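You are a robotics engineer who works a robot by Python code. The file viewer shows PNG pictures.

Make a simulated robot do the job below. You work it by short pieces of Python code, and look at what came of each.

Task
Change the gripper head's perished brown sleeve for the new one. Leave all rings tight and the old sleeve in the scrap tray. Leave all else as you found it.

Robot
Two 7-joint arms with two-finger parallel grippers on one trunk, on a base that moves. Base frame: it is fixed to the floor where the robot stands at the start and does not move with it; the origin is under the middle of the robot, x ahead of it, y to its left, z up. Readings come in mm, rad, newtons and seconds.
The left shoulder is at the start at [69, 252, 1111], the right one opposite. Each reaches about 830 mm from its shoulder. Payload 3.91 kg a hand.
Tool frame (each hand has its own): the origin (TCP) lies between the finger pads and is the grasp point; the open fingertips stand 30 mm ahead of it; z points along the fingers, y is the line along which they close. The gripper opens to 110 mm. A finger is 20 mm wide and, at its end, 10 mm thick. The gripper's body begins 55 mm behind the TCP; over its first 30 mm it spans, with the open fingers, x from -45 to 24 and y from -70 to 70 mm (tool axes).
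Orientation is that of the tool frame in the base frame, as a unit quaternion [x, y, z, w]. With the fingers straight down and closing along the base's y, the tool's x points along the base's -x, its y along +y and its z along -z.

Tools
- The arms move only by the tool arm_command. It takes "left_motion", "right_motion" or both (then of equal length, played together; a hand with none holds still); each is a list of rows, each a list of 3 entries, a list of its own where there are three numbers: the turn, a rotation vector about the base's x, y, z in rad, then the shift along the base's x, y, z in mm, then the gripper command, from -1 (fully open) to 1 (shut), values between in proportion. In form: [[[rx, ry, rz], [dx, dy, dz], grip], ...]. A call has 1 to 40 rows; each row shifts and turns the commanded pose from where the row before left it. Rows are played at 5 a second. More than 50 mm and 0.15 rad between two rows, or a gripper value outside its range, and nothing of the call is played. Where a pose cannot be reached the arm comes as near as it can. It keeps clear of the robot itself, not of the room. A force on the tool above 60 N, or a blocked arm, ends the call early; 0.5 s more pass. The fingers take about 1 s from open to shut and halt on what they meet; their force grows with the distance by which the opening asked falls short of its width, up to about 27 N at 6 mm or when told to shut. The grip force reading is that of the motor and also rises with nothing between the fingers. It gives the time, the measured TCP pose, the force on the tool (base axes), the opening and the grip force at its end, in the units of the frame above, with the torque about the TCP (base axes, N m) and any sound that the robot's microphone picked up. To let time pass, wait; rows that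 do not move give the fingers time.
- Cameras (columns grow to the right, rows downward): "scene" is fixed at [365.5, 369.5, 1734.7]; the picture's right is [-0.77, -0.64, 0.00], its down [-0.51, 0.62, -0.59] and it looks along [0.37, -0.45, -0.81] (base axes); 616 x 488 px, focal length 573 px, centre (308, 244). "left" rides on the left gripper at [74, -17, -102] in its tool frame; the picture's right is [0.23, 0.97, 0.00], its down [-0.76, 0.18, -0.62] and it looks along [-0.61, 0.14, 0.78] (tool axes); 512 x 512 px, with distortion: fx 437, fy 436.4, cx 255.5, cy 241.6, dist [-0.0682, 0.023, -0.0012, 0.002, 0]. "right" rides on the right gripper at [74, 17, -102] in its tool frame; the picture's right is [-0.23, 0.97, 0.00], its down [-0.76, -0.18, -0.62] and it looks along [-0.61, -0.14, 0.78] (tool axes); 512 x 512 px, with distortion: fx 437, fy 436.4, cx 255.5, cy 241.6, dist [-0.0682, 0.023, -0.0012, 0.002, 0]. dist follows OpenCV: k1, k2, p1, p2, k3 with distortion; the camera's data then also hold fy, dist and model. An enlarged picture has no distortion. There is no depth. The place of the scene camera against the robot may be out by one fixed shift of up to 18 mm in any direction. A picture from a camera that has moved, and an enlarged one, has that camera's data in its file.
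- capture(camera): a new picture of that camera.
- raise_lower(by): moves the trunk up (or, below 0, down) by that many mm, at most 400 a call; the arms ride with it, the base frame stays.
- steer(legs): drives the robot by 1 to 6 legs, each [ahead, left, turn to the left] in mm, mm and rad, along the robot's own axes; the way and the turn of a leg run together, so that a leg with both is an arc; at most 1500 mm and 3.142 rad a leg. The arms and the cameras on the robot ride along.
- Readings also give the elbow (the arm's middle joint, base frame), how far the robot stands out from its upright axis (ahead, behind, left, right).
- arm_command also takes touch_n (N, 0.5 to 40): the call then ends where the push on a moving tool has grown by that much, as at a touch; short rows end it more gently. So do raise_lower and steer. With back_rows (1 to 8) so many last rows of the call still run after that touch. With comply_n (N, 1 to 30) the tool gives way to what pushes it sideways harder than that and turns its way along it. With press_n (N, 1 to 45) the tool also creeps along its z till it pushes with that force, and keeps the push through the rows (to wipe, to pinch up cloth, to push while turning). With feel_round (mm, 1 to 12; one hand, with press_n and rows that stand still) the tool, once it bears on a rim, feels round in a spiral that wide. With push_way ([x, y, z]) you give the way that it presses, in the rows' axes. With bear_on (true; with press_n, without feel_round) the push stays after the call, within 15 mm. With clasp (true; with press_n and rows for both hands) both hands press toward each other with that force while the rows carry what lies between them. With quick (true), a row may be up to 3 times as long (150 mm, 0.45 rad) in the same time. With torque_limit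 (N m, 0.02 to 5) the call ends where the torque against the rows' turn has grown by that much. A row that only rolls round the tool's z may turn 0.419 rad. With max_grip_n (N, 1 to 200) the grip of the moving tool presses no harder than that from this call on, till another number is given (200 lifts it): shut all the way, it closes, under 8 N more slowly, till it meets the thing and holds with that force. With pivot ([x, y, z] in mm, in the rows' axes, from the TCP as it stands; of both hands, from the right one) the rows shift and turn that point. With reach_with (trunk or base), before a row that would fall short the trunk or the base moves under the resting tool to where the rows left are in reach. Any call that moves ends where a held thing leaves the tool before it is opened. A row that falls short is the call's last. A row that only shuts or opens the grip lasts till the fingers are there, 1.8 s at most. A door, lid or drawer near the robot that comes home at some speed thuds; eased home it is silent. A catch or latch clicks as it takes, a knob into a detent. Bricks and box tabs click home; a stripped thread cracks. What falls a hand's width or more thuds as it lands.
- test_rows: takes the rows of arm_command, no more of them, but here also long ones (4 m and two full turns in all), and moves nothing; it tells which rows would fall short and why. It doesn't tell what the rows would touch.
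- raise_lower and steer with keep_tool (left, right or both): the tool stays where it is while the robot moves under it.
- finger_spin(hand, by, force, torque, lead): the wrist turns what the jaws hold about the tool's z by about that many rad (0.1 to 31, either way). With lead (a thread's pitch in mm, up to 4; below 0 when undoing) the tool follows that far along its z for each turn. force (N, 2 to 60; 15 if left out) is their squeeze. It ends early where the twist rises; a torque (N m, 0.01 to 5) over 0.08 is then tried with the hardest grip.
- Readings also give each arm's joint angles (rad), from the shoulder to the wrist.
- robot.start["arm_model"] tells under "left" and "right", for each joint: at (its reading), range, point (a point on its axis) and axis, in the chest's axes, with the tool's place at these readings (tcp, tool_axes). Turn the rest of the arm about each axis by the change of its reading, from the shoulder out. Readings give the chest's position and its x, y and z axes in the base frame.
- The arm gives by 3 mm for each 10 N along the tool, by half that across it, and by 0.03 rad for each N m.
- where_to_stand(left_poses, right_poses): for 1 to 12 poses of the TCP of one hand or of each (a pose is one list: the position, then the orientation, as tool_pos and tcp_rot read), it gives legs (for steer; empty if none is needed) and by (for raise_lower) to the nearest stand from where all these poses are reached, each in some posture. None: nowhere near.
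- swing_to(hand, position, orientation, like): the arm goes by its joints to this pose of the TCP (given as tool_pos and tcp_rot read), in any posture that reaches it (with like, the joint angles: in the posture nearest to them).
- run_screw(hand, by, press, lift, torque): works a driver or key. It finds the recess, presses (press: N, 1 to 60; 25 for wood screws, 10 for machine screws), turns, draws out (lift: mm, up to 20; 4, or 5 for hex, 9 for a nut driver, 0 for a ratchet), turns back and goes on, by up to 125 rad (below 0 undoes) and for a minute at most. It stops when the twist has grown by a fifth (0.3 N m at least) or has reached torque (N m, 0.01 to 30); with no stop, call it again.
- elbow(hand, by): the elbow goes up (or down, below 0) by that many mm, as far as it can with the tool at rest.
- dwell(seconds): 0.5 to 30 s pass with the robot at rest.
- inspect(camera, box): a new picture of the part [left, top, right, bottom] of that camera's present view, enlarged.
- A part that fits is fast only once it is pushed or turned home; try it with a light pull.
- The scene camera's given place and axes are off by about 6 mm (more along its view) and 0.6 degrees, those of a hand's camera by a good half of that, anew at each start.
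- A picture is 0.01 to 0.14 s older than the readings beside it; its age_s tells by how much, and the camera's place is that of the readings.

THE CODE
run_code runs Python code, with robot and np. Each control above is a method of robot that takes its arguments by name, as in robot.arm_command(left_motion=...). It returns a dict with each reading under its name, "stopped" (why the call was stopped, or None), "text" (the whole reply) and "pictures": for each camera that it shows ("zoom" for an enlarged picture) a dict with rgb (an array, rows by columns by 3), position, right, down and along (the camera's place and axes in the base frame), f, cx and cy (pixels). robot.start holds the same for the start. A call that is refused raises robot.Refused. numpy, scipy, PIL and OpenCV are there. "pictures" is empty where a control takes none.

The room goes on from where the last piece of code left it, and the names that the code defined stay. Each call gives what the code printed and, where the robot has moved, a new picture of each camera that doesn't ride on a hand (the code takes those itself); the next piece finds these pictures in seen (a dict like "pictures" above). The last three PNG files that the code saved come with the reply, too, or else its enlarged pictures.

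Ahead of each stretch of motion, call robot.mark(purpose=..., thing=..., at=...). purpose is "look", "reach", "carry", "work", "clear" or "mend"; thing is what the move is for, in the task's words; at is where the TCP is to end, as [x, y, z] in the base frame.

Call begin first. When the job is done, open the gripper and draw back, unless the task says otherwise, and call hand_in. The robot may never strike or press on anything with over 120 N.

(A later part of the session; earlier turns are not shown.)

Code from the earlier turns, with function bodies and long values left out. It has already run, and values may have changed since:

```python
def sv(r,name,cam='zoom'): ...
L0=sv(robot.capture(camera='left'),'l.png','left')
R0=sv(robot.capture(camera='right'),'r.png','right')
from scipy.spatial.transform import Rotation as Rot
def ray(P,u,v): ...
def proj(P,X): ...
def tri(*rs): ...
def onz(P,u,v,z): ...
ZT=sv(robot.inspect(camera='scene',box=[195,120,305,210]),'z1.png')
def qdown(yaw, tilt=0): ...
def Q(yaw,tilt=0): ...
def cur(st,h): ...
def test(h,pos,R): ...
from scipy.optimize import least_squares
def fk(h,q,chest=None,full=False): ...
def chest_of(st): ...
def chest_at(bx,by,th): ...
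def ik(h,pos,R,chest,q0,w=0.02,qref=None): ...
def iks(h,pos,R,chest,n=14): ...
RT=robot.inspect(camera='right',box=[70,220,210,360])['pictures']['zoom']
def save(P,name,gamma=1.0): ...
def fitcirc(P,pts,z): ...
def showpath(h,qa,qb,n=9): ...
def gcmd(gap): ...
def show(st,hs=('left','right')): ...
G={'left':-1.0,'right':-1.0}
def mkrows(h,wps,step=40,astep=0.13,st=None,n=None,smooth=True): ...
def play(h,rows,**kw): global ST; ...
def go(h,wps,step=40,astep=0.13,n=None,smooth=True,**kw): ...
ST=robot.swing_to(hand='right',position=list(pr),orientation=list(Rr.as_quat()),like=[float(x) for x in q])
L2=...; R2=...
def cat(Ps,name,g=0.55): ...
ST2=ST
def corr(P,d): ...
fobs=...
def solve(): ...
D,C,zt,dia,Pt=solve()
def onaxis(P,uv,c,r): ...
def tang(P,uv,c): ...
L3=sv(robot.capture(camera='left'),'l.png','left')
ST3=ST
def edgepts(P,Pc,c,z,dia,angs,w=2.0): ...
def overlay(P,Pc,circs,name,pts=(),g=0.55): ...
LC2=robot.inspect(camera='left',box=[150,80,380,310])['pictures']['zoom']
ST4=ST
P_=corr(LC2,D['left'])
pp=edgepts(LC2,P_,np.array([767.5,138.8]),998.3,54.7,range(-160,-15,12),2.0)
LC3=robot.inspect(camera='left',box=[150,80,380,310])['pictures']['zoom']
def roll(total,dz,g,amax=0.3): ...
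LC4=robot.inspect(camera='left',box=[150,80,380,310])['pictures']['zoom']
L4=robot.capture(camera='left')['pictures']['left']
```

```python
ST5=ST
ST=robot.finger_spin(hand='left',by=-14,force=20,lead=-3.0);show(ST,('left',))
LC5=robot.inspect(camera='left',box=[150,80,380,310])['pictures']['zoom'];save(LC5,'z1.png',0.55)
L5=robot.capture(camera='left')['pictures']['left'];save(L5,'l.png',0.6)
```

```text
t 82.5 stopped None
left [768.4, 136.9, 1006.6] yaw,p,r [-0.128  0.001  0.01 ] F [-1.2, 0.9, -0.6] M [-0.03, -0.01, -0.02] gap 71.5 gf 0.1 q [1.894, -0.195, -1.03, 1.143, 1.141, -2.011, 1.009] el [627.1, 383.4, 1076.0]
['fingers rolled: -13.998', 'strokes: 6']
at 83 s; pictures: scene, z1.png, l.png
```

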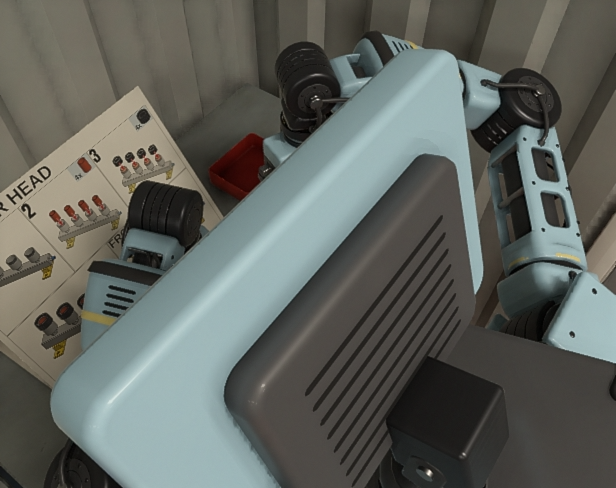

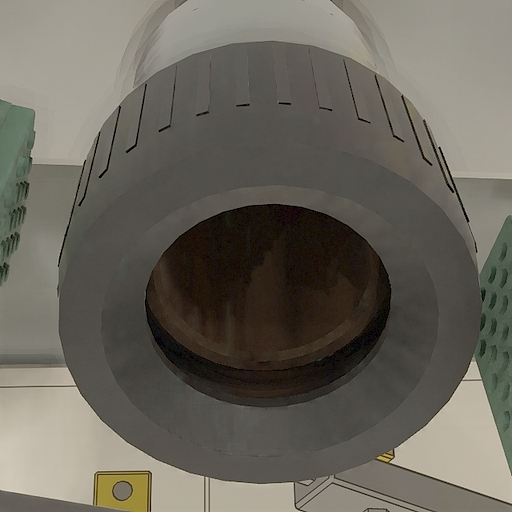

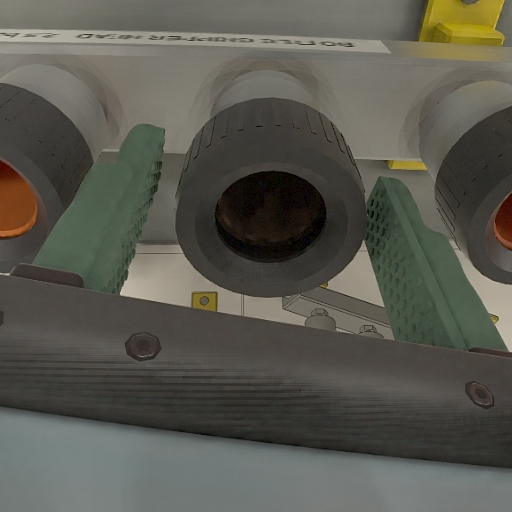

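```python
P_=corr(LC5,D['left'])
pp=[(59,300),(66,355),(110,425),(180,469),(270,484),(350,468),(425,420),(470,355),(481,305)]
for z in (1004,1005,1006,1007,1008): print(z,*fitcirc(P_,pp,z))
ps=[(156,283),(170,320),(205,355),(262,370),(320,357),(358,330),(380,290)]
for z in (986,988,990,992): print(z,*fitcirc(P_,ps,z))
print(ST['text'])
```

```text
1004 [770.6 138.7] 55.9 0.24
1005 [769.8 138.5] 55.4 0.24
1006 [769.1 138.4] 54.9 0.24
1007 [768.3 138.3] 54.3 0.24
1008 [767.6 138.1] 53.8 0.23
986 [773.8 139.7] 34.0 0.14
988 [772.5 139.5] 33.4 0.13
990 [771.2 139.2] 32.8 0.13
992 [769.8 139. ] 32.3 0.13
t: 82.5
left_tool_pos: [768.4, 136.9, 1006.6]
left_tcp_rot: [0.064, 0.998, 0.005, -0.001]
left_wrist_force: [-1.2, 0.9, -0.6]
left_mean force: [-0.11, -0.12, 0.21]
left_moment: [-0.03, -0.01, -0.02]
left_finger_gap: 71.5
left_finger_force: 0.1
left_joint angles: [1.894, -0.195, -1.03, 1.143, 1.141, -2.011, 1.009]
left_elbow: [627.1, 383.4, 1076.0]
right_tool_pos: [729.7, -78.5, 1089.9]
right_tcp_rot: [0.15, 0.989, 0.002, -0.002]
right_wrist_force: [-0.6, 0.2, 0.2]
right_mean force: [-0.11, -0.17, -0.15]
right_moment: [0.0, -0.02, 0.01]
right_finger_gap: 110.1
right_finger_force: 0.1
right_joint angles: [2.409, 1.005, -1.518, 1.85, -1.286, 1.841, -1.89]
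right_elbow: [534.5, -302.6, 1190.7]
trunk travel left (down, up): [-383.0, 131.0]
robot x, y, heading: [247.9, 196.9, 0.055]
stands out: [564.0, 297.0, 317.0, 586.0]
chest position: [296.8, 201.8, 1128.4]
chest axes: [[0.8787, 0.0514, -0.4745], [-0.0583, 0.9983, 0.0], [0.4737, 0.0277, 0.8802]]
fingers rolled: -13.998
strokes: 6
at 83 s; pictures: none, as the robot has not moved
```

```python
G['left']=gcmd(71.5)
p,R=cur(ST,'left'); fix=(qdown(-0.128)*R.inv()).as_rotvec()
rows=[[list(map(float,fix)),[0.0,1.2,0.2],gcmd(64)],[[0,0,0],[0,0,0],1.0],[[0,0,0],[0,0,0],1.0]]+roll(1.65,0.8+1.6,1.0)+[[[0,0,0],[0,0,0],1.0]]*3
play('left',rows);print([l for l in ST['text'].split('\n') if 'mean' in l])
LC6=robot.inspect(camera='left',box=[150,80,380,310])['pictures']['zoom'];save(LC6,'z1.png',0.55)
```

```text
t 85.4 stopped None
left [768.5, 136.6, 1007.1] yaw,p,r [ 1.518  0.003 -0.003] F [-0.6, -3.7, -3.1] M [0.01, -0.03, -0.03] gap 56.2 gf 27.4 q [2.079, -0.113, -1.319, 1.15, 1.48, -1.803, 2.717] el [631.6, 408.8, 1129.3]
["left joints allow a turn about the tool's z of: [5.585, -0.349]"]
['left_mean force: [0.01, -3.56, -4.04]', 'right_mean force: [-0.03, 0.31, 0.36]']
at 85 s; pictures: scene, z1.png
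```

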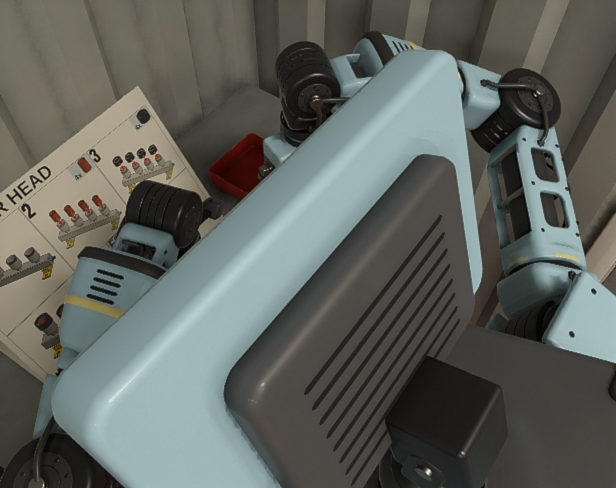

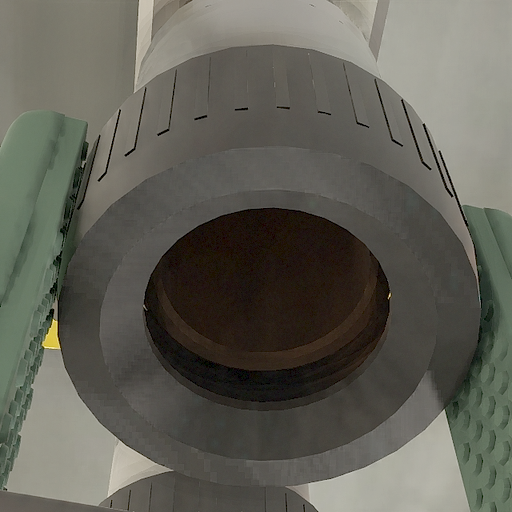

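```python
def mean(h): print([l for l in ST['text'].split('\n') if h+'_mean' in l])
Z=lambda g,n=1:[[[0,0,0],[0,0,0],g]]*n
play('left',[[[0,0,0.12],[0,-0.3,0.1],1.0]]*2+Z(1.0,3));mean('left')
LC7=robot.inspect(camera='left',box=[150,80,380,310])['pictures']['zoom'];save(LC7,'z1.png',0.55)
```

```text
t 86.5 stopped None
left [768.4, 139.2, 1009.0] yaw,p,r [ 1.765  0.004 -0.002] F [1.1, -0.2, 0.9] M [0.01, 0.08, 0.01] gap 56.2 gf 26.5 q [2.079, -0.112, -1.325, 1.148, 1.487, -1.799, 2.958] el [630.8, 407.7, 1133.7]
["left joints allow a turn about the tool's z of: [5.934, 0.0]"]
['left_mean force: [-0.11, -0.24, -0.58]']
at 87 s; pictures: scene, z1.png
```

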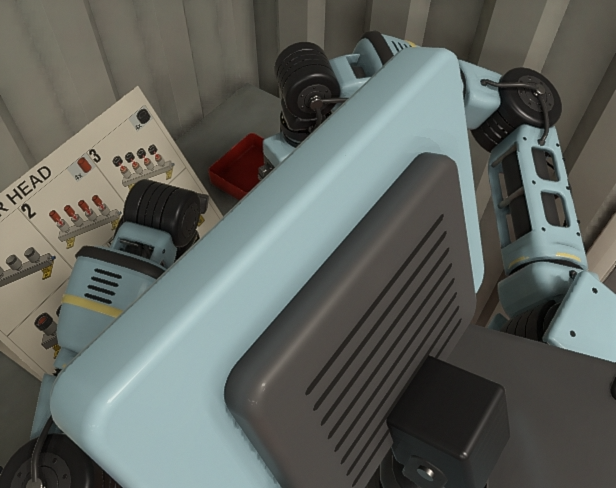

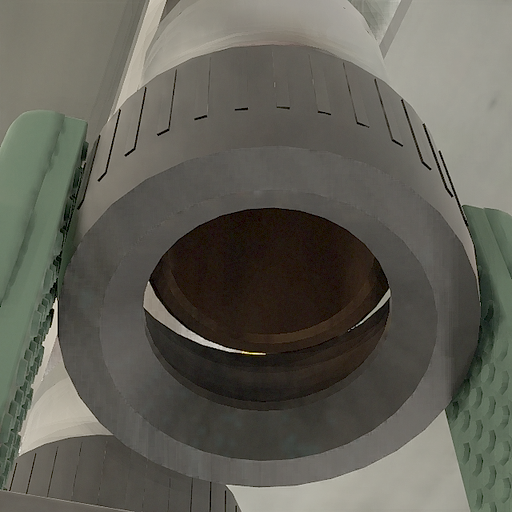

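```python
ST6=ST
ringon=dict(pos=np.array([768.5,136.6,1007.1]),yaw=1.518)
lr=mkrows('left',[([768.4,138.5,1030],None,None),([768.4,139,1058],None,None)],step=18)
p,R=cur(ST,'left')
st_=dict(ST);st_['left_tool_pos']=[768.4,139,1058]
lr2=mkrows('left',[([764,175,1072],qdown(1.75),None),([735,385,1075],qdown(1.72),None)],step=36,st=st_)
rr=mkrows('right',[([768,138,1060],qdown(-0.5),gcmd(62))],step=32)
nl=len(lr)+len(lr2);print(len(lr),len(lr2),len(rr))
pad=len(lr)+3
rrows=Z(G['right'],pad)+rr; lrows=lr+lr2
lrows=lrows+Z(1.0,len(rrows)-len(lrows))
t=robot.test_rows(left_motion=lrows,right_motion=rrows)['text'];print(t)
if 'every row' in t:
    robot.mark(purpose='carry',thing='ring, held aside; right hand to the old brown sleeve',at=[735,385,1075])
    ST=robot.arm_command(left_motion=lrows,right_motion=rrows);G['right']=rrows[-1][2];show(ST)
    R3=robot.capture(camera='right')['pictures']['right'];save(R3,'r.png',0.7)
    L6=robot.capture(camera='left')['pictures']['left'];save(L6,'l.png',0.7)
```

```text
4 9 8
every row is in reach
t 90.1 stopped None
left [734.7, 385.0, 1074.7] yaw,p,r [1.717 0.    0.003] F [-0.9, 0.2, -0.6] M [-0.01, 0.04, 0.0] gap 56.2 gf 27.3 q [2.374, 0.609, -1.524, 1.714, 1.85, -1.749, 2.793] el [566.2, 634.6, 1202.1]
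right [768.1, 137.7, 1060.9] yaw,p,r [-0.499  0.003 -0.003] F [-0.4, -0.2, -0.6] M [0.03, 0.02, -0.01] gap 62.0 gf 0.0 q [2.367, 0.415, -1.571, 1.567, -1.297, 1.693, -1.415] el [636.6, -136.9, 1207.2]
["left joints allow a turn about the tool's z of: [5.76, -0.175]", "right joints allow a turn about the tool's z of: [4.712, -1.571]"]
at 90 s; pictures: scene, r.png, l.png
```

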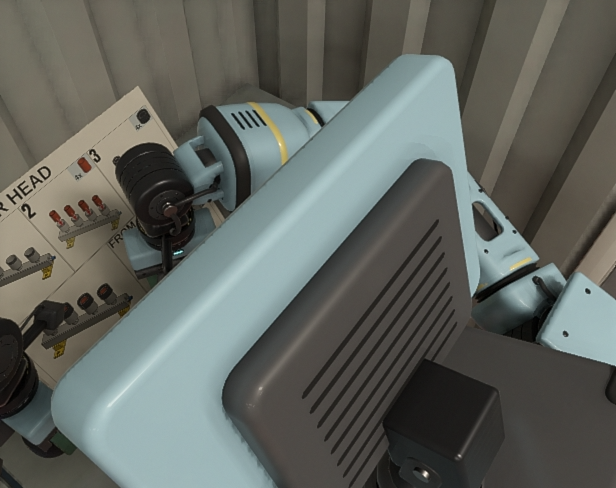

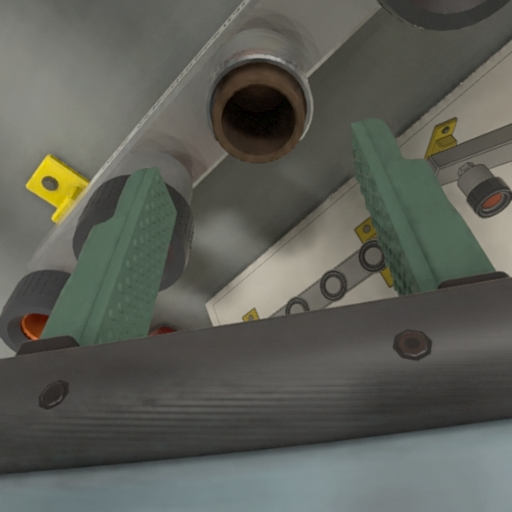

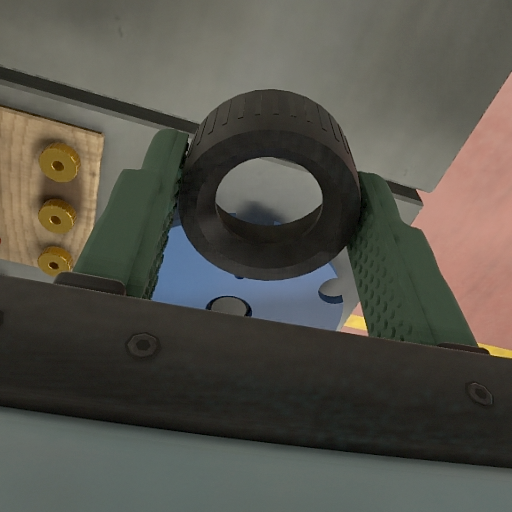

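```python
LC8=robot.inspect(camera='left',box=[150,80,380,310])['pictures']['zoom'];save(LC8,'z1.png',0.55)
RH=robot.inspect(camera='right',box=[185,20,335,170])['pictures']['zoom'];save(RH,'z2.png',0.6)
ST7=ST;print(ST['text'])
```

```text
t: 90.1
left_tool_pos: [734.7, 385.0, 1074.7]
left_tcp_rot: [0.757, -0.654, -0.001, -0.001]
left_wrist_force: [-0.9, 0.2, -0.6]
left_moment: [-0.01, 0.04, 0.0]
left_finger_gap: 56.2
left_finger_force: 27.3
left_joint angles: [2.374, 0.609, -1.524, 1.714, 1.85, -1.749, 2.793]
left_elbow: [566.2, 634.6, 1202.1]
right_tool_pos: [768.1, 137.7, 1060.9]
right_tcp_rot: [0.247, 0.969, -0.002, -0.001]
right_wrist_force: [-0.4, -0.2, -0.6]
right_moment: [0.03, 0.02, -0.01]
right_finger_gap: 62.0
right_finger_force: 0.0
right_joint angles: [2.367, 0.415, -1.571, 1.567, -1.297, 1.693, -1.415]
right_elbow: [636.6, -136.9, 1207.2]
left joints allow a turn about the tool's z of: [5.76, -0.175]
right joints allow a turn about the tool's z of: [4.712, -1.571]
trunk travel left (down, up): [-376.0, 138.0]
robot x, y, heading: [247.9, 196.9, 0.055]
stands out: [567.0, 298.0, 484.0, 422.0]
chest position: [298.0, 201.4, 1123.0]
chest axes: [[0.8759, 0.0513, -0.4798], [-0.0583, 0.9983, 0.0002], [0.479, 0.0278, 0.8774]]
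at 90 s; pictures: z1.png, z2.png
```

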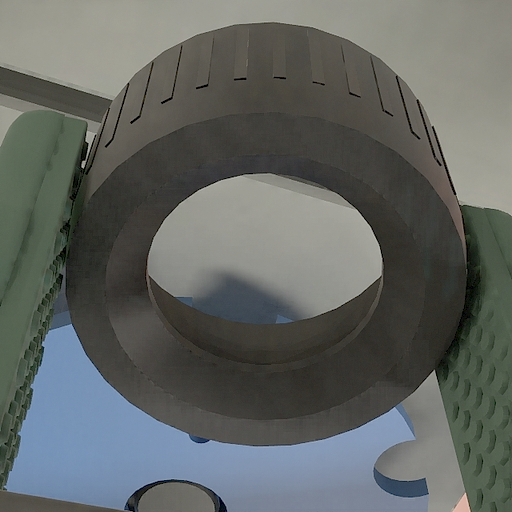

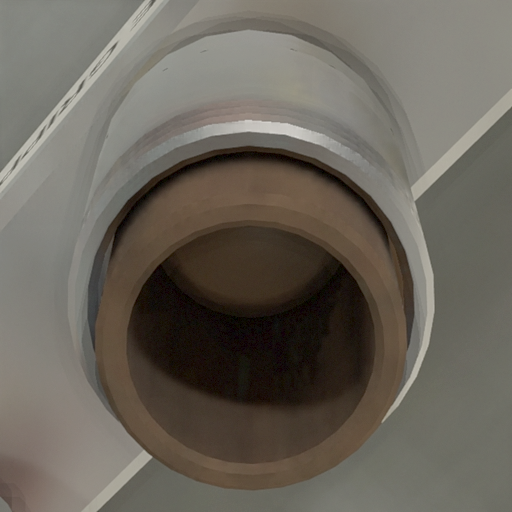

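```python
def totool(P,st,h):
    p,R=cur(st,h);Q_=dict(P);Ri=R.inv()
    Q_['position']=Ri.apply(np.array(P['position'])-p)
    for k in ('right','down','along'):Q_[k]=Ri.apply(P[k])
    return Q_
def fit3d(P,sets,x0,prior=None):
    # sets: (pts,dia,dz along +axis); x=(cx,cy,cz,rx,ry)
    def res(x):
        R=Rot.from_rotvec([x[3],x[4],0]);n=R.apply([0,0,1]);r=[]
        for pts,d_,dz in sets:
            c=x[:3]+n*dz
            for uv in pts:
                o,d=ray(P,*uv);X=o+d*((c-o)@n)/(d@n);r.append(np.linalg.norm(X-c)-d_/2)
        return np.array(r)
    s=least_squares(res,x0);return s.x.round(3),round(float(np.std(s.fun)),2)
T7=totool(corr(LC7,D['left']),ST6,'left');T8=totool(corr(LC8,D['left']),ST7,'left')
top7=[(58,305),(66,360),(110,430),(180,473),(270,487),(350,470),(425,422),(470,358),(480,305),(275,146)]
bot7=[(275,44),(200,58),(350,60),(140,92),(400,92)]
top8=[(66,280),(75,335),(118,395),(185,433),(265,446),(345,431),(410,390),(455,335),(467,275),(275,112)]
bot8=[(275,22),(200,34),(345,38),(140,67),(400,76)]
for T,tp,bt in ((T7,top7,bot7),(T8,top8,bot8)):
    print(fit3d(T,[(tp,54.7,0)],[0,0,0,0,0]),fit3d(T,[(tp,54.7,0),(bt,57.3,29)],[0,0,0,0,0]))
RHc=corr(RH,D['right'])
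so=[(96,350),(110,410),(160,465),(250,490),(330,470),(385,420),(406,350)]
si=[(127,350),(150,420),(200,453),(250,463),(320,443),(362,400),(376,345),(345,265),(250,225),(160,262)]
co=[(76,300),(90,230),(130,180),(190,145),(250,134),(330,152),(390,200),(426,280),(420,350)]
ci=[(88,300),(103,235),(140,190),(195,158),(250,147),(320,162),(380,208),(412,285)]
for z in (986,989,992,995,998): print(z,'so',*fitcirc(RHc,so,z),'si',*fitcirc(RHc,si,z))
for z in (968,971,974,977,980): print(z,'co',*fitcirc(RHc,co,z),'ci',*fitcirc(RHc,ci,z))
```

```text
(array([ 0.261,  0.205, -0.452,  0.023, -0.016]), 0.19) (array([ 0.164,  0.042, -0.37 , -0.004, -0.01 ]), 0.27)
(array([ 6.420e-01, -1.022e+00,  8.542e+00,  1.500e-02, -2.000e-03]), 0.12) (array([ 2.490e-01, -1.063e+00,  9.071e+00, -5.000e-03, -6.000e-03]), 0.17)
986 so [770.6 138.9] 38.6 0.14 si [770.4 139. ] 31.0 0.14
989 so [769.6 139.7] 38.0 0.14 si [769.5 139.9] 30.5 0.14
992 so [768.7 140.6] 37.3 0.14 si [768.5 140.8] 30.0 0.14
995 so [767.7 141.5] 36.6 0.13 si [767.5 141.7] 29.4 0.14
998 so [766.7 142.4] 35.9 0.13 si [766.6 142.5] 28.9 0.13
968 co [772.7 137. ] 47.4 0.12 ci [772.6 137.1] 43.9 0.09
971 co [771.8 137.8] 46.7 0.12 ci [771.7 137.9] 43.2 0.09
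974 co [770.9 138.6] 45.9 0.11 ci [770.8 138.7] 42.5 0.09
977 co [769.9 139.5] 45.2 0.11 ci [769.9 139.5] 41.8 0.09
980 co [769.  140.3] 44.4 0.11 ci [769.  140.3] 41.1 0.09
at 90 s; pictures: none, as the robot has not moved
```

```python
robot.mark(purpose='reach',thing='old brown sleeve',at=[769.5,139.6,1011])
go('right',[([769.5,139.6,1011],qdown(-0.5),gcmd(54))],step=14)
RI=robot.inspect(camera='right',box=[150,80,360,290])['pictures']['zoom'];save(RI,'z1.png',0.6)
LC9=robot.inspect(camera='left',box=[150,80,380,310])['pictures']['zoom'];save(LC9,'z2.png',0.55)
ST8=ST
```

```text
t 91.5 stopped None
right [769.5, 139.1, 1010.9] yaw,p,r [-0.497 -0.001  0.004] F [-0.4, 0.4, 0.3] M [-0.06, -0.01, 0.0] gap 58.6 gf 0.0 q [2.286, 0.431, -1.606, 1.621, -1.374, 1.613, -1.395] el [644.6, -144.3, 1179.6]
["right joints allow a turn about the tool's z of: [4.887, -1.571]"]
at 91 s; pictures: scene, z1.png, z2.png
```

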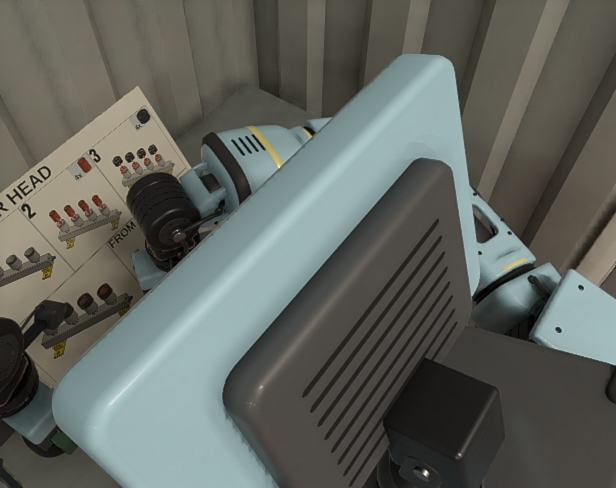

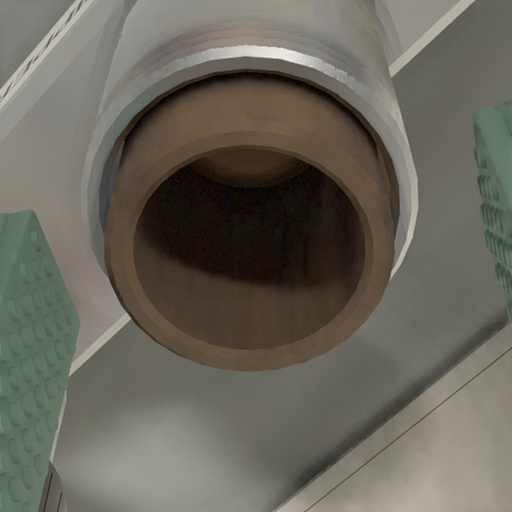

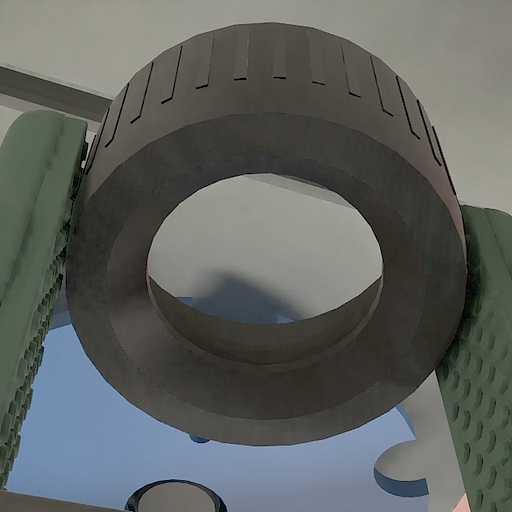

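```python
RIc=corr(RI,D['right'])
so2=[(106,260),(125,308),(175,352),(250,371),(325,353),(375,308),(393,255)]
si2=[(134,250),(152,305),(200,339),(250,349),(310,333),(352,295),(366,245),(335,180),(250,145),(165,180)]
co2=[(88,195),(102,135),(140,92),(195,66),(250,58),(320,72),(380,115),(412,180),(410,230)]
ci2=[(99,200),(112,142),(148,102),(200,78),(250,71),(315,84),(370,122),(399,185)]
for z in (986,988,990,992,994): print(z,'so',*fitcirc(RHc,so,z),*fitcirc(RIc,so2,z),'si',*fitcirc(RHc,si,z),*fitcirc(RIc,si2,z))
for z in (974,976,978,980): print(z,'co',*fitcirc(RHc,co,z),*fitcirc(RIc,co2,z),'ci',*fitcirc(RHc,ci,z),*fitcirc(RIc,ci2,z))
p,R=cur(ST,'right')
print(proj(RIc,np.array([p+R.apply([x,y,29.5]) for y in (-29.7,29.7) for x in (-9.7,9.7)])).round(0).tolist())
print(ST['text'])
```

```text
986 so [770.6 138.9] 38.6 0.14 [770.1 138.6] 38.8 0.05 si [770.4 139. ] 31.0 0.14 [769.8 138.8] 31.4 0.15
988 so [770.  139.4] 38.2 0.14 [769.2 139.4] 38.2 0.05 si [769.8 139.6] 30.7 0.14 [768.9 139.6] 30.9 0.15
990 so [769.3 140. ] 37.7 0.14 [768.3 140.2] 37.6 0.05 si [769.1 140.2] 30.3 0.14 [768.  140.5] 30.4 0.14
992 so [768.7 140.6] 37.3 0.14 [767.4 141.1] 36.9 0.05 si [768.5 140.8] 30.0 0.14 [767.1 141.3] 29.9 0.14
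994 so [768.  141.2] 36.8 0.13 [766.5 141.9] 36.3 0.05 si [767.8 141.4] 29.6 0.14 [766.2 142.1] 29.4 0.14
974 co [770.9 138.6] 45.9 0.11 [770.4 138.2] 47.0 0.16 ci [770.8 138.7] 42.5 0.09 [770.4 138.1] 43.7 0.17
976 co [770.3 139.2] 45.4 0.11 [769.6 139. ] 46.3 0.16 ci [770.2 139.2] 42.1 0.09 [769.6 138.9] 43.0 0.17
978 co [769.6 139.7] 44.9 0.11 [768.8 139.7] 45.6 0.16 ci [769.6 139.8] 41.6 0.09 [768.8 139.6] 42.4 0.17
980 co [769.  140.3] 44.4 0.11 [768.  140.5] 44.9 0.15 ci [769.  140.3] 41.1 0.09 [767.9 140.4] 41.7 0.16
[[72.0, 331.0], [23.0, 219.0], [474.0, 250.0], [457.0, 123.0]]
t: 91.5
left_tool_pos: [734.8, 385.3, 1074.6]
left_tcp_rot: [0.757, -0.654, -0.001, -0.001]
left_wrist_force: [-1.1, 0.6, 0.0]
left_moment: [-0.01, 0.01, 0.01]
left_finger_gap: 56.2
left_finger_force: 27.2
left_joint angles: [2.374, 0.609, -1.524, 1.714, 1.85, -1.749, 2.793]
left_elbow: [566.2, 634.6, 1202.1]
right_tool_pos: [769.5, 139.1, 1010.9]
right_tcp_rot: [0.246, 0.969, 0.002, 0.0]
right_wrist_force: [-0.4, 0.4, 0.3]
right_moment: [-0.06, -0.01, 0.0]
right_finger_gap: 58.6
right_finger_force: 0.0
right_joint angles: [2.286, 0.431, -1.606, 1.621, -1.374, 1.613, -1.395]
right_elbow: [644.6, -144.3, 1179.6]
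right joints allow a turn about the tool's z of: [4.887, -1.571]
trunk travel left (down, up): [-376.0, 138.0]
robot x, y, heading: [247.9, 196.9, 0.055]
stands out: [568.0, 298.0, 484.0, 428.0]
chest position: [298.1, 201.6, 1123.0]
chest axes: [[0.8759, 0.0512, -0.4799], [-0.0583, 0.9983, 0.0], [0.479, 0.028, 0.8773]]
at 91 s; pictures: none, as the robot has not moved
```

```python
r_=robot.inspect(camera='right',box=[130,140,220,230]);RJa=r_['pictures']['zoom'];print(r_['text'],list(r_.keys()))
RJb=robot.inspect(camera='right',box=[310,105,400,195])['pictures']['zoom']
cat([RJa,RJb],'z1.png',0.7)
for P in (RJa,RJb):
    print(proj(corr(P,D['right']),np.array([p+R.apply([x,y,29.5]) for y in (-29.7,29.7) for x in (-9.7,9.7)])).round(0).tolist())
```

```text
5.61 times; it has an f, cx and cy of its own ['stopped', 'text', '5.61 times; it has an f, cx and cy of its own', 'pictures']
[[277.0, 429.0], [164.0, 167.0], [1215.0, 239.0], [1176.0, -57.0]]
[[-737.0, 626.0], [-850.0, 365.0], [197.0, 436.0], [158.0, 142.0]]
at 91 s; pictures: z1.png
```

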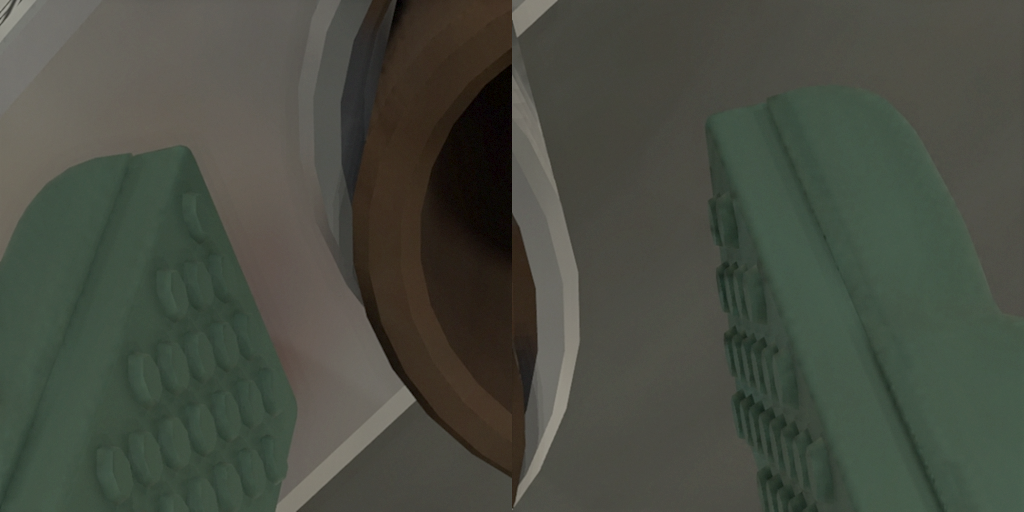

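```python
fobs+=[('right',RJa,cur(ST8,'right'),58.6,1,-1,(187,146)),('right',RJa,cur(ST8,'right'),58.6,-1,-1,(298,408)),('right',RJb,cur(ST8,'right'),58.6,1,1,(194,119))]
def solve_f(h):
    def res(x):
        d=x[:6];fn=x[6:9];r=list(d[:3]/3.0)+list(d[3:]/0.005)+list((fn-0.4)/0.3)
        for hh,P,(p,R),gap,sx,sy,uv in fobs:
            if hh!=h: continue
            X=p+R.apply([sx*(10-fn[0]),sy*(gap/2+fn[1]),30-fn[2]]);o,dd=ray(corr(P,d),*uv);r+=list(np.cross(X-o,dd)/0.25)
        return np.array(r)
    s=least_squares(res,np.zeros(9),x_scale='jac');print(h,s.x.round(4),s.cost,(s.fun[9:]*0.25).round(2).reshape(-1,3).tolist());return s.x[:6]
DF={h:solve_f(h) for h in ('left','right')}
RHc=corr(RH,DF['right']);RIc=corr(RI,DF['right'])
for z in (986,988,990,992,994): print(z,'so',*fitcirc(RHc,so,z),*fitcirc(RIc,so2,z),'si',*fitcirc(RHc,si,z),*fitcirc(RIc,si2,z))
for z in (976,978,980,982): print(z,'co',*fitcirc(RHc,co,z),*fitcirc(RIc,co2,z),'ci',*fitcirc(RHc,ci,z),*fitcirc(RIc,ci2,z))
T7=totool(corr(LC7,DF['left']),ST6,'left');T8=totool(corr(LC8,DF['left']),ST7,'left')
for T,tp,bt in ((T7,top7,bot7),(T8,top8,bot8)):
    print(fit3d(T,[(tp,54.7,0)],[0,0,0,0,0]),fit3d(T,[(tp,54.7,0),(bt,57.3,29)],[0,0,0,0,0]))
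```

```text
left [-5.1437e+00 -1.0161e+00  2.1191e+00  2.3000e-03  4.4000e-03 -5.5000e-03
  3.7940e-01  7.9600e-02  4.2100e-01] 103.52349518406066 [[1.02, -0.32, 0.04], [1.78, -0.66, 0.23], [0.88, 0.07, 0.42], [0.79, 0.12, 0.35], [-0.6, -1.03, -0.06], [-0.41, -1.43, 0.05], [0.15, -0.86, -0.47], [0.08, -1.0, -0.59]]
right [-6.9540e-01  1.0529e+00  5.0208e+00  2.3000e-03  1.2900e-02  5.8000e-03
  2.3270e-01  3.5680e-01  4.3510e-01] 48.601411647809456 [[-0.91, -0.29, -0.08], [-0.77, -0.21, -0.19], [-0.65, 0.04, -0.35], [-0.36, -0.19, -0.28], [0.7, 0.04, 0.16], [0.99, 0.27, 0.23], [1.04, -0.07, 0.51]]
986 so [770.6 138.6] 38.7 0.14 [769.9 137.5] 38.9 0.09 si [770.5 138.7] 31.0 0.14 [769.6 137.6] 31.4 0.12
988 so [770.  139.1] 38.3 0.14 [769.  138.3] 38.3 0.09 si [769.8 139.3] 30.7 0.14 [768.7 138.4] 30.9 0.11
990 so [769.3 139.7] 37.8 0.13 [768.1 139.1] 37.6 0.09 si [769.2 139.8] 30.3 0.14 [767.8 139.2] 30.4 0.11
992 so [768.7 140.2] 37.4 0.13 [767.2 139.9] 37.0 0.09 si [768.5 140.3] 30.0 0.13 [766.9 140. ] 29.9 0.11
994 so [768.  140.8] 36.9 0.13 [766.2 140.6] 36.4 0.09 si [767.8 140.9] 29.6 0.13 [766.  140.8] 29.4 0.11
976 co [770.4 138.9] 45.5 0.13 [769.5 137.8] 46.5 0.19 ci [770.3 139. ] 42.1 0.09 [769.5 137.8] 43.1 0.19
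978 co [769.8 139.4] 45.0 0.13 [768.7 138.6] 45.8 0.18 ci [769.7 139.5] 41.7 0.09 [768.6 138.5] 42.4 0.19
980 co [769.2 140. ] 44.5 0.13 [767.9 139.3] 45.1 0.18 ci [769. 140.] 41.2 0.09 [767.8 139.2] 41.8 0.18
982 co [768.5 140.5] 44.0 0.13 [767. 140.] 44.4 0.18 ci [768.4 140.5] 40.7 0.09 [766.9 139.9] 41.1 0.18
(array([-0.334,  0.338,  0.733,  0.023, -0.017]), 0.19) (array([-0.431,  0.176,  0.815, -0.004, -0.011]), 0.27)
(array([ 4.100e-02, -8.870e-01,  9.728e+00,  1.500e-02, -3.000e-03]), 0.12) (array([-3.5400e-01, -9.2700e-01,  1.0258e+01, -5.0000e-03, -7.0000e-03]), 0.17)
at 91 s; pictures: none, as the robot has not moved
```

```python
for nm,P,st,h in (('R0',R0,robot.start,'right'),('R2',R2,ST2,'right'),('R3',R3,ST7,'right'),('RI',RI,ST8,'right'),('RJa',RJa,ST8,'right'),('L0',L0,robot.start,'left'),('L2',L2,ST2,'left'),('L3',L3,ST3,'left'),('LC2',LC2,ST4,'left'),('L4',L4,ST5,'left'),('LC7',LC7,ST6,'left'),('LC8',LC8,ST7,'left'),('LC9',LC9,ST8,'left')):
    T=totool(P,st,h);print(nm,T['position'].round(1),T['right'].round(3),T['along'].round(3))
```

```text
R0 [  75.6   16.3 -102.1] [-0.227  0.974  0.   ] [-0.609 -0.142  0.781]
R2 [  74.3   14.4 -102. ] [-0.227  0.974  0.   ] [-0.609 -0.142  0.781]
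R3 [  74.2   16.8 -100.7] [-0.227  0.974 -0.001] [-0.607 -0.141  0.782]
RI [  75.    16.3 -101.5] [-0.229  0.973 -0.   ] [-0.609 -0.143  0.781]
RJa [  75.    16.3 -101.5] [-0.229  0.973 -0.   ] [-0.609 -0.143  0.781]
L0 [  75.1  -17.6 -102. ] [ 0.228  0.974 -0.002] [-0.607  0.144  0.782]
L2 [ 73.3 -16.6 -99.7] [0.229 0.973 0.001] [-0.606  0.142  0.782]
L3 [  73.4  -17.6 -100.5] [ 0.227  0.974 -0.004] [-0.609  0.145  0.78 ]
LC2 [  74.7  -15.7 -101.4] [ 0.226  0.974 -0.   ] [-0.608  0.141  0.781]
L4 [  73.4  -18.3 -101. ] [0.227 0.974 0.002] [-0.608  0.14   0.781]
LC7 [  74.2  -16.9 -102.5] [0.227 0.974 0.   ] [-0.605  0.141  0.783]
LC8 [  73.8  -17.8 -101.2] [ 0.225  0.974 -0.002] [-0.605  0.141  0.784]
LC9 [  73.9  -17.7 -101.2] [ 0.225  0.974 -0.002] [-0.604  0.141  0.784]
at 91 s; pictures: none, as the robot has not moved
```

```python
def nominal(h):
    s=1 if h=='right' else -1
    al=np.array([-0.608,-0.1417*s,0.7812]);al/=np.linalg.norm(al)
    rt=np.array([-0.227*s,0.974,0]);rt-=al*(rt@al);rt/=np.linalg.norm(rt)
    return dict(position=np.array([74,17*s,-102.]),right=rt,down=np.cross(al,rt),along=al)
def TN(P,h): Q_=dict(P);Q_.update(nominal(h));return Q_
def solve_f(h):
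    def res(x):
        d=x[:6];fn=x[6:9];r=list(d[:3]/3.0)+list(d[3:]/0.005)+list((fn-0.4)/0.3)
        for hh,P,_,gap,sx,sy,uv in fobs:
            if hh!=h: continue
            X=np.array([sx*(10-fn[0]),sy*(gap/2+fn[1]),30-fn[2]]);o,dd=ray(corr(TN(P,h),d),*uv);r+=list(np.cross(X-o,dd)/0.2)
        return np.array(r)
    s=least_squares(res,np.zeros(9),x_scale='jac');print(h,s.x.round(4),s.cost,np.abs(s.fun[9:]*0.2).max().round(2));return s.x[:6]
DF={h:solve_f(h) for h in ('left','right')}
def TC(P,h): return corr(TN(P,h),DF[h])
def WC(P,h,st):
    T=TC(P,h);p,R=cur(st,h);T['position']=p+R.apply(T['position'])
    for k in ('right','down','along'):T[k]=R.apply(T[k])
    return T
for z in (20,22,24,26): print(z,'so',*fitcirc(TC(RI,'right'),so2,z),'si',*fitcirc(TC(RI,'right'),si2,z),'| hover',*fitcirc(TC(RH,'right'),so,z+50),*fitcirc(TC(RH,'right'),si,z+50))
for z in (30,32,34,36): print(z,'co',*fitcirc(TC(RI,'right'),co2,z),'ci',*fitcirc(TC(RI,'right'),ci2,z),'| hover',*fitcirc(TC(RH,'right'),co,z+50),*fitcirc(TC(RH,'right'),ci,z+50))
for P,tp,bt in ((LC7,top7,bot7),(LC8,top8,bot8)):
    T=TC(P,'left');print(fit3d(T,[(tp,54.7,0)],[0,0,0,0,0]),fit3d(T,[(tp,54.7,0),(bt,57.3,29)],[0,0,0,0,0]))
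print(fit3d(TC(LC2,'left'),[([(59,305),(66,352),(110,423),(180,466),(270,480),(350,466),(425,418),(472,350),(483,300),(275,137)],54.7,0)],[0,0,0,0,0]))
```

```text
left [-4.4930e+00 -1.0314e+00  2.0650e+00  4.0000e-04 -1.0000e-03 -8.1000e-03
  2.6380e-01  4.6310e-01  4.2260e-01] 13.637090917156414 0.68
right [-1.8070e-01  6.4680e-01  4.6946e+00  1.0000e-04 -2.6000e-03  5.3000e-03
  3.0810e-01  6.5840e-01  4.3260e-01] 3.3660320852130265 0.15
20 so [ 1.1 -1.6] 37.5 0.05 si [ 1.4 -1.5] 30.3 0.14 | hover [-0.3  0.4] 37.9 0.14 [-0.1  0.4] 30.5 0.14
22 so [-0.1 -1.9] 38.2 0.05 si [ 0.2 -1.8] 30.9 0.14 | hover [-1.2  0.2] 38.4 0.14 [-0.9  0.3] 30.8 0.14
24 so [-1.3 -2.1] 38.8 0.05 si [-1.  -2.1] 31.4 0.14 | hover [-2.  0.] 38.8 0.14 [-1.8  0.1] 31.2 0.14
26 so [-2.5 -2.4] 39.4 0.05 si [-2.1 -2.4] 31.9 0.15 | hover [-2.8 -0.2] 39.3 0.14 [-2.6 -0.1] 31.6 0.14
30 co [ 1.4 -1.5] 44.9 0.16 ci [ 1.4 -1.6] 41.7 0.17 | hover [0.  0.5] 44.7 0.12 [0.2 0.5] 41.4 0.09
32 co [ 0.3 -1.8] 45.6 0.16 ci [ 0.3 -1.9] 42.4 0.17 | hover [-0.8  0.4] 45.2 0.12 [-0.6  0.4] 41.8 0.09
34 co [-0.7 -2.1] 46.3 0.16 ci [-0.8 -2.1] 43.0 0.17 | hover [-1.5  0.2] 45.7 0.12 [-1.4  0.2] 42.3 0.09
36 co [-1.8 -2.3] 47.0 0.16 ci [-1.8 -2.4] 43.7 0.17 | hover [-2.3  0. ] 46.2 0.12 [-2.2  0. ] 42.7 0.09
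(array([-1.06 ,  0.315,  0.82 ,  0.027, -0.023]), 0.19) (array([-1.154,  0.15 ,  0.895, -0.   , -0.017]), 0.27)
(array([-0.414, -0.067,  8.425,  0.021, -0.011]), 0.12) (array([-8.160e-01, -1.080e-01,  8.955e+00,  1.000e-03, -1.500e-02]), 0.17)
(array([-0.034,  0.247,  1.015,  0.023, -0.02 ]), 0.16)
at 91 s; pictures: none, as the robot has not moved
```

```python
robot.mark(purpose='work',thing='old brown sleeve',at=[768.6,137.5,1060])
play('right',[[[0,0,0],[-0.9,-1.7,-1.0],gcmd(46)]]+Z(1.0,3));mean('right')
ST9=ST
RK=robot.inspect(camera='right',box=[150,80,360,290])['pictures']['zoom'];save(RK,'z1.png',0.6)
ZTc=corr(ZT,D['scene']);RTc=corr(RT,D['right'])
print(tri(ray(ZTc,299,399),ray(RTc,858-512,135)),tri(ray(ZTc,85,270),ray(RTc,950-512,326)),tri(ray(ZTc,318,70),ray(RTc,645-512,374)))
for z in (885,889): print([onz(ZTc,u,v,z).round(0) for u,v in ((318,66),(533,183),(299,402),(80,268))])
```

```text
t 92.6 stopped None
right [770.3, 137.5, 1010.2] yaw,p,r [-0.503 -0.004  0.009] F [0.6, -0.2, 3.0] M [0.06, -0.01, -0.01] gap 36.8 gf 27.0 q [2.285, 0.44, -1.604, 1.63, -1.379, 1.607, -1.391] el [642.9, -146.0, 1181.7]
["right joints allow a turn about the tool's z of: [4.712, -1.571]"]
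['right_mean force: [1.07, 1.02, 2.63]']
(array([ 919.1, -131.7,  884. ]), [0.1, 0.1]) (array([1021.7, -125.6,  886.6]), [0.1, 0.1]) (array([1029. , -260. ,  885.4]), [0.5, 0.5])
[array([1031., -263.,  885.]), array([ 925., -268.,  885.]), array([ 917., -130.,  885.]), array([1025., -126.,  885.])]
[array([1028., -260.,  889.]), array([ 922., -265.,  889.]), array([ 915., -128.,  889.]), array([1022., -124.,  889.])]
at 93 s; pictures: scene, z1.png
```

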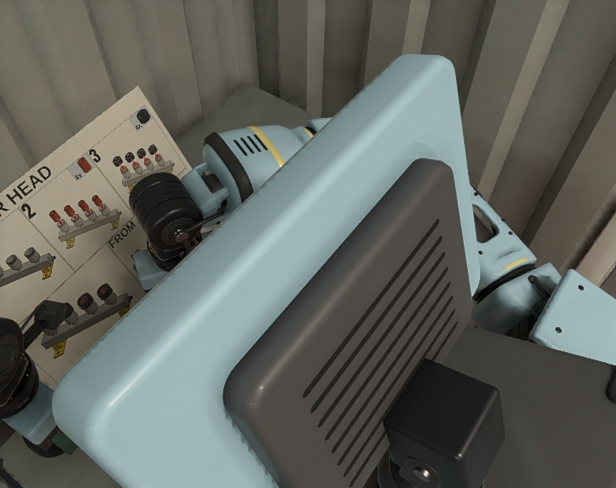

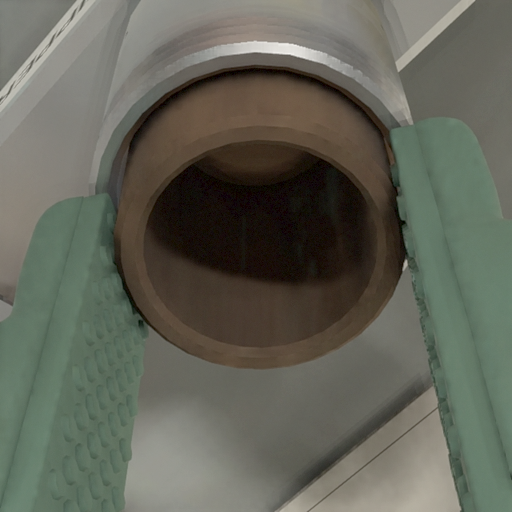

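```python
play('right',[[[0,0,0],[0,0,d],1.0] for d in (2,3,4,6,8,10,12,14,12,6)]);
RL=robot.inspect(camera='right',box=[150,20,400,270])['pictures']['zoom'];save(RL,'z1.png',0.6)
R4=robot.capture(camera='right')['pictures']['right'];save(R4,'r.png',0.7)
ST10=ST
```

```text
t 94.9 stopped None
right [768.5, 136.5, 1087.6] yaw,p,r [-0.501 -0.006  0.007] F [0.4, -0.1, 0.8] M [-0.01, 0.01, 0.0] gap 36.8 gf 26.8 q [2.388, 0.414, -1.525, 1.543, -1.286, 1.74, -1.421] el [636.9, -138.6, 1212.9]
["right joints allow a turn about the tool's z of: [4.712, -1.571]"]
at 95 s; pictures: scene, z1.png, r.png
```

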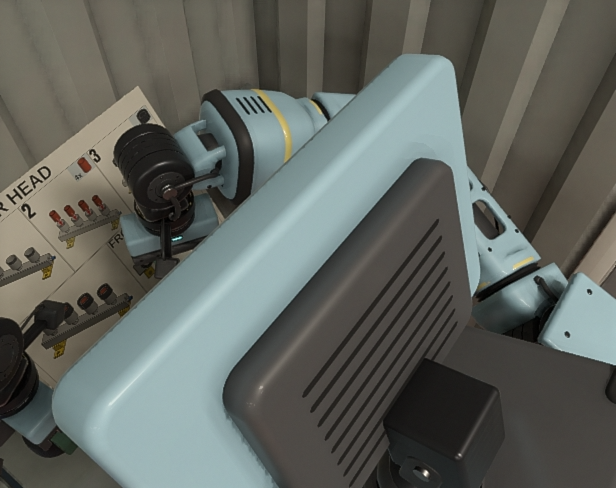

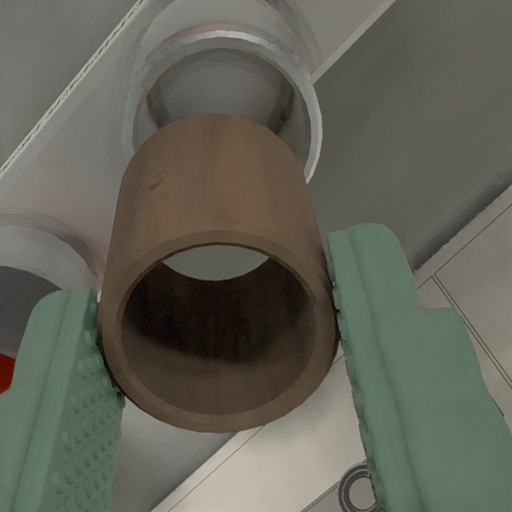

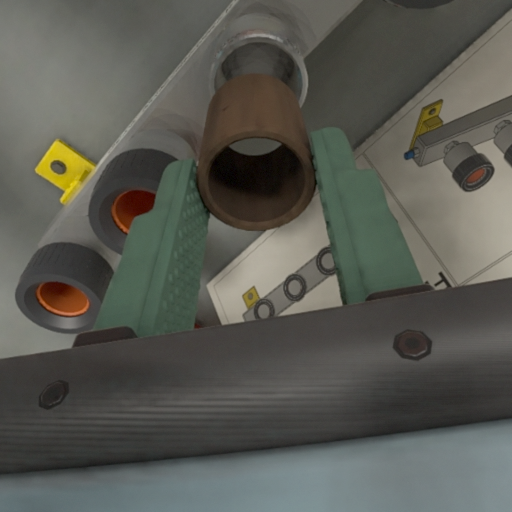

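```python
T=TC(RL,'right')
top=[(101,335),(115,378),(160,418),(220,432),(280,415),(322,375),(338,320)]
print(fit3d(T,[(top,38.2,0)],[0,0,21,0,0]), [fitcirc(T,top,z) for z in (20,22,24)])
print([ (z,)+fitcirc(T,[(122,185),(140,148),(175,122),(215,113),(260,122),(292,150),(306,180)],z) for z in (62,66,70,74)])
Rt=Rot.from_euler('y',-0.18)*qdown(-0.5)
rows=mkrows('right',[([860,-100,1080],Rot.from_euler('y',-0.08)*qdown(-0.5),None),([925,-185,1030],Rt,None),([948,-200,975],Rt,None),([950,-200,938],Rt,None)],step=34)
print(len(rows),robot.test_rows(right_motion=rows+[[[0,0,0],[0,0,-20],1.0]])['text'])
ch=chest_of(ST);q=np.array(ST['right_joint angles'])
for p_,R_ in (([860,-100,1080],qdown(-0.5)),([925,-185,1030],Rt),([950,-200,925],Rt),([820,-260,1000],qdown(-0.5)),([692,-308,960],qdown(-0.5)),([692,-308,920],qdown(-0.5))):
    q,e,m=ik('right',np.array(p_,float),R_,ch,q,0.02,q);print(q.round(2),round(e,2),m.min().round(2),fk('right',q,ch,True)[2][3].round(0))
```

```text
(array([-0.1  , -0.197, 24.057,  0.065, -0.086]), 0.05) [(array([ 1.2, -0.1]), np.float64(36.9), np.float64(0.17)), (array([-0. , -0.4]), np.float64(37.5), np.float64(0.18)), (array([-1.2, -0.7]), np.float64(38.1), np.float64(0.18))]
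[(62, array([4.3, 0.1]), np.float64(36.2), np.float64(0.12)), (66, array([ 2.6, -0.3]), np.float64(37.1), np.float64(0.12)), (70, array([ 1. , -0.7]), np.float64(38.0), np.float64(0.12)), (74, array([-0.7, -1.1]), np.float64(38.9), np.float64(0.12))]
16 every row is in reach
[ 2.37  0.74 -1.6   1.25 -1.41  1.81 -2.06] 0.0 0.19 [ 595. -237. 1192.]
[ 2.28  0.79 -1.63  1.03 -1.54  1.56 -2.34] 0.0 0.45 [ 593. -248. 1166.]
[ 2.1   0.73 -1.64  0.88 -1.56  1.37 -2.43] 0.0 0.57 [ 609. -233. 1119.]
[ 2.27  1.1  -1.63  1.34 -1.51  1.71 -2.34] 0.0 0.3 [ 521. -321. 1147.]
[ 2.25  1.53 -1.65  1.79 -1.54  1.67 -2.32] 0.0 0.34 [ 393. -377. 1119.]
[ 2.19  1.53 -1.71  1.8  -1.57  1.56 -2.32] 0.0 0.45 [ 391. -377. 1114.]
at 95 s; pictures: scene
```

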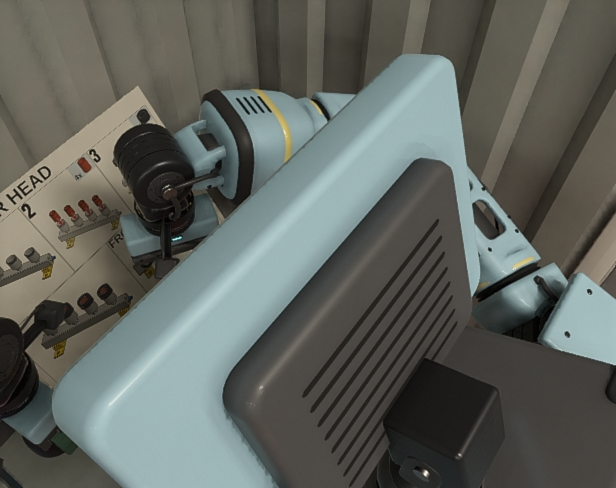

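```python
robot.mark(purpose='carry',thing='old brown sleeve to the scrap tray',at=[950,-200,926])
play('right',rows)
R5=robot.capture(camera='right')['pictures']['right'];save(R5,'r.png',0.7)
```

```text
t 98.6 stopped None
right [950.6, -199.4, 935.4] yaw,p,r [-0.506 -0.178 -0.007] F [0.1, -0.3, 0.3] M [0.0, 0.0, 0.0] gap 36.8 gf 26.6 q [2.093, 0.728, -1.588, 0.876, -1.6, 1.407, -2.426] el [611.3, -230.5, 1121.0]
["right joints allow a turn about the tool's z of: [5.411, -0.524]"]
at 99 s; pictures: scene, r.png
```

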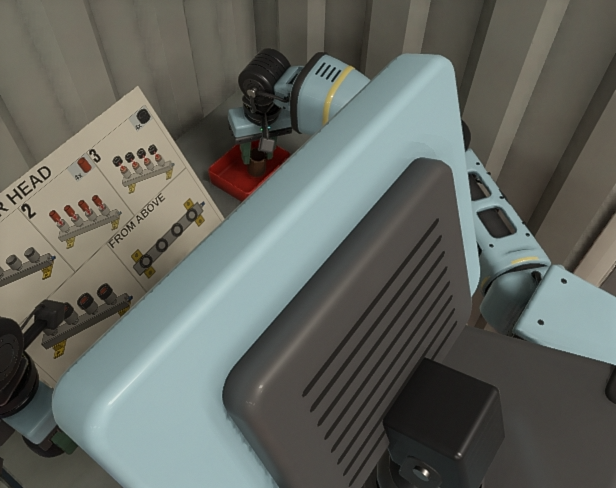

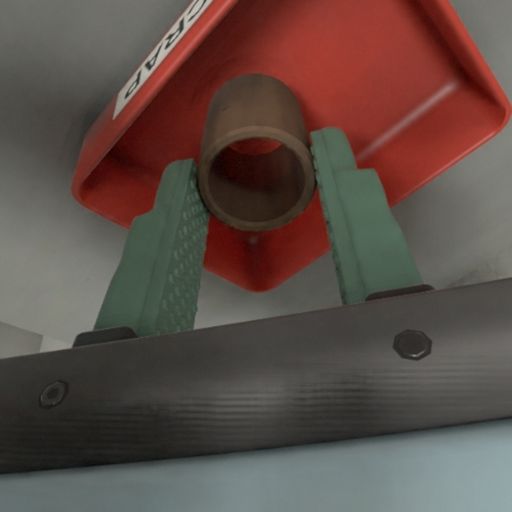

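```python
play('right',[[[0,0,0],[0,0,-2.5],1.0]]*8,touch_n=2.0)
```

```text
t 100.5 stopped stopped in row 7 (right hand): the force on the tool changed by as much as was asked; the commanded pose now lies on the row's line, as far along as the tool got
right [950.2, -199.5, 924.1] yaw,p,r [-0.506 -0.176 -0.006] F [-0.7, -0.4, 0.5] M [-0.01, 0.0, 0.03] gap 36.8 gf 27.2 q [2.073, 0.73, -1.588, 0.878, -1.602, 1.388, -2.426] el [613.2, -231.8, 1114.6]
["right joints allow a turn about the tool's z of: [5.411, -0.524]", "stopped in row 7 (right hand): the force on the tool changed by as much as was asked; the commanded pose now lies on the row's line, as far along as the tool got"]
at 100 s; pictures: scene
```

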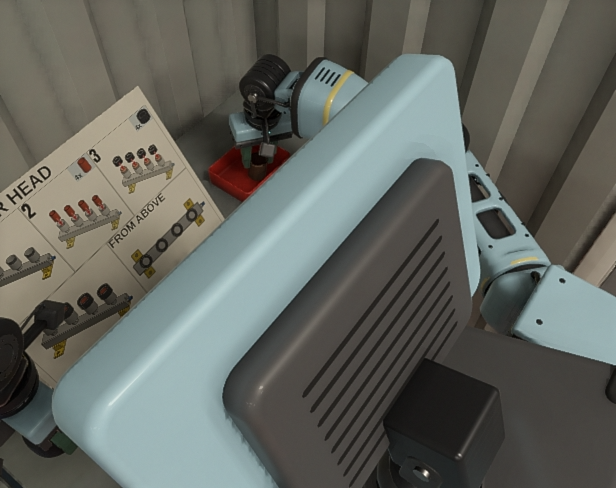

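```python
robot.mark(purpose='clear',thing='old brown sleeve in the scrap tray',at=[942,-200,970])
play('right',[[[0,0,0],[0,0,0],gcmd(62)],[[0,0,0],[-1.5,0,8],gcmd(62)],[[0,0,0],[-3,0,18],gcmd(62)],[[0,0,0],[-5,0,18],gcmd(62)]])
R6=robot.capture(camera='right')['pictures']['right'];save(R6,'z1.png',0.7)
rows=mkrows('right',[([880,-228,985],Rot.from_euler('y',-0.12)*qdown(-0.5),None),([740,-292,980],qdown(-0.5),None),([692,-308,962],qdown(-0.5),None)],step=34)
t=robot.test_rows(right_motion=rows)['text'];print(t)
if 'every row' in t:
    robot.mark(purpose='reach',thing='new sleeve',at=[692,-308,962])
    play('right',rows)
    R7=robot.capture(camera='right')['pictures']['right'];save(R7,'r.png',0.7)
    ST11=ST
```

```text
t 102.0 stopped None
right [940.6, -199.8, 967.8] yaw,p,r [-0.506 -0.178 -0.007] F [0.3, 0.0, -0.8] M [-0.03, 0.01, -0.01] gap 62.2 gf 0.2 q [2.145, 0.768, -1.574, 0.951, -1.604, 1.468, -2.393] el [600.0, -241.9, 1134.5]
["right joints allow a turn about the tool's z of: [5.411, -0.524]"]
every row is in reach
t 104.6 stopped None
right [692.7, -306.1, 962.0] yaw,p,r [-0.499 -0.005  0.003] F [0.4, 0.1, 0.4] M [0.0, 0.01, 0.01] gap 62.2 gf 0.0 q [2.126, 1.529, -1.513, 1.798, -1.543, 1.676, -2.313] el [391.5, -374.4, 1119.2]
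["right joints allow a turn about the tool's z of: [5.236, -0.698]"]
at 105 s; pictures: scene, z1.png, r.png
```

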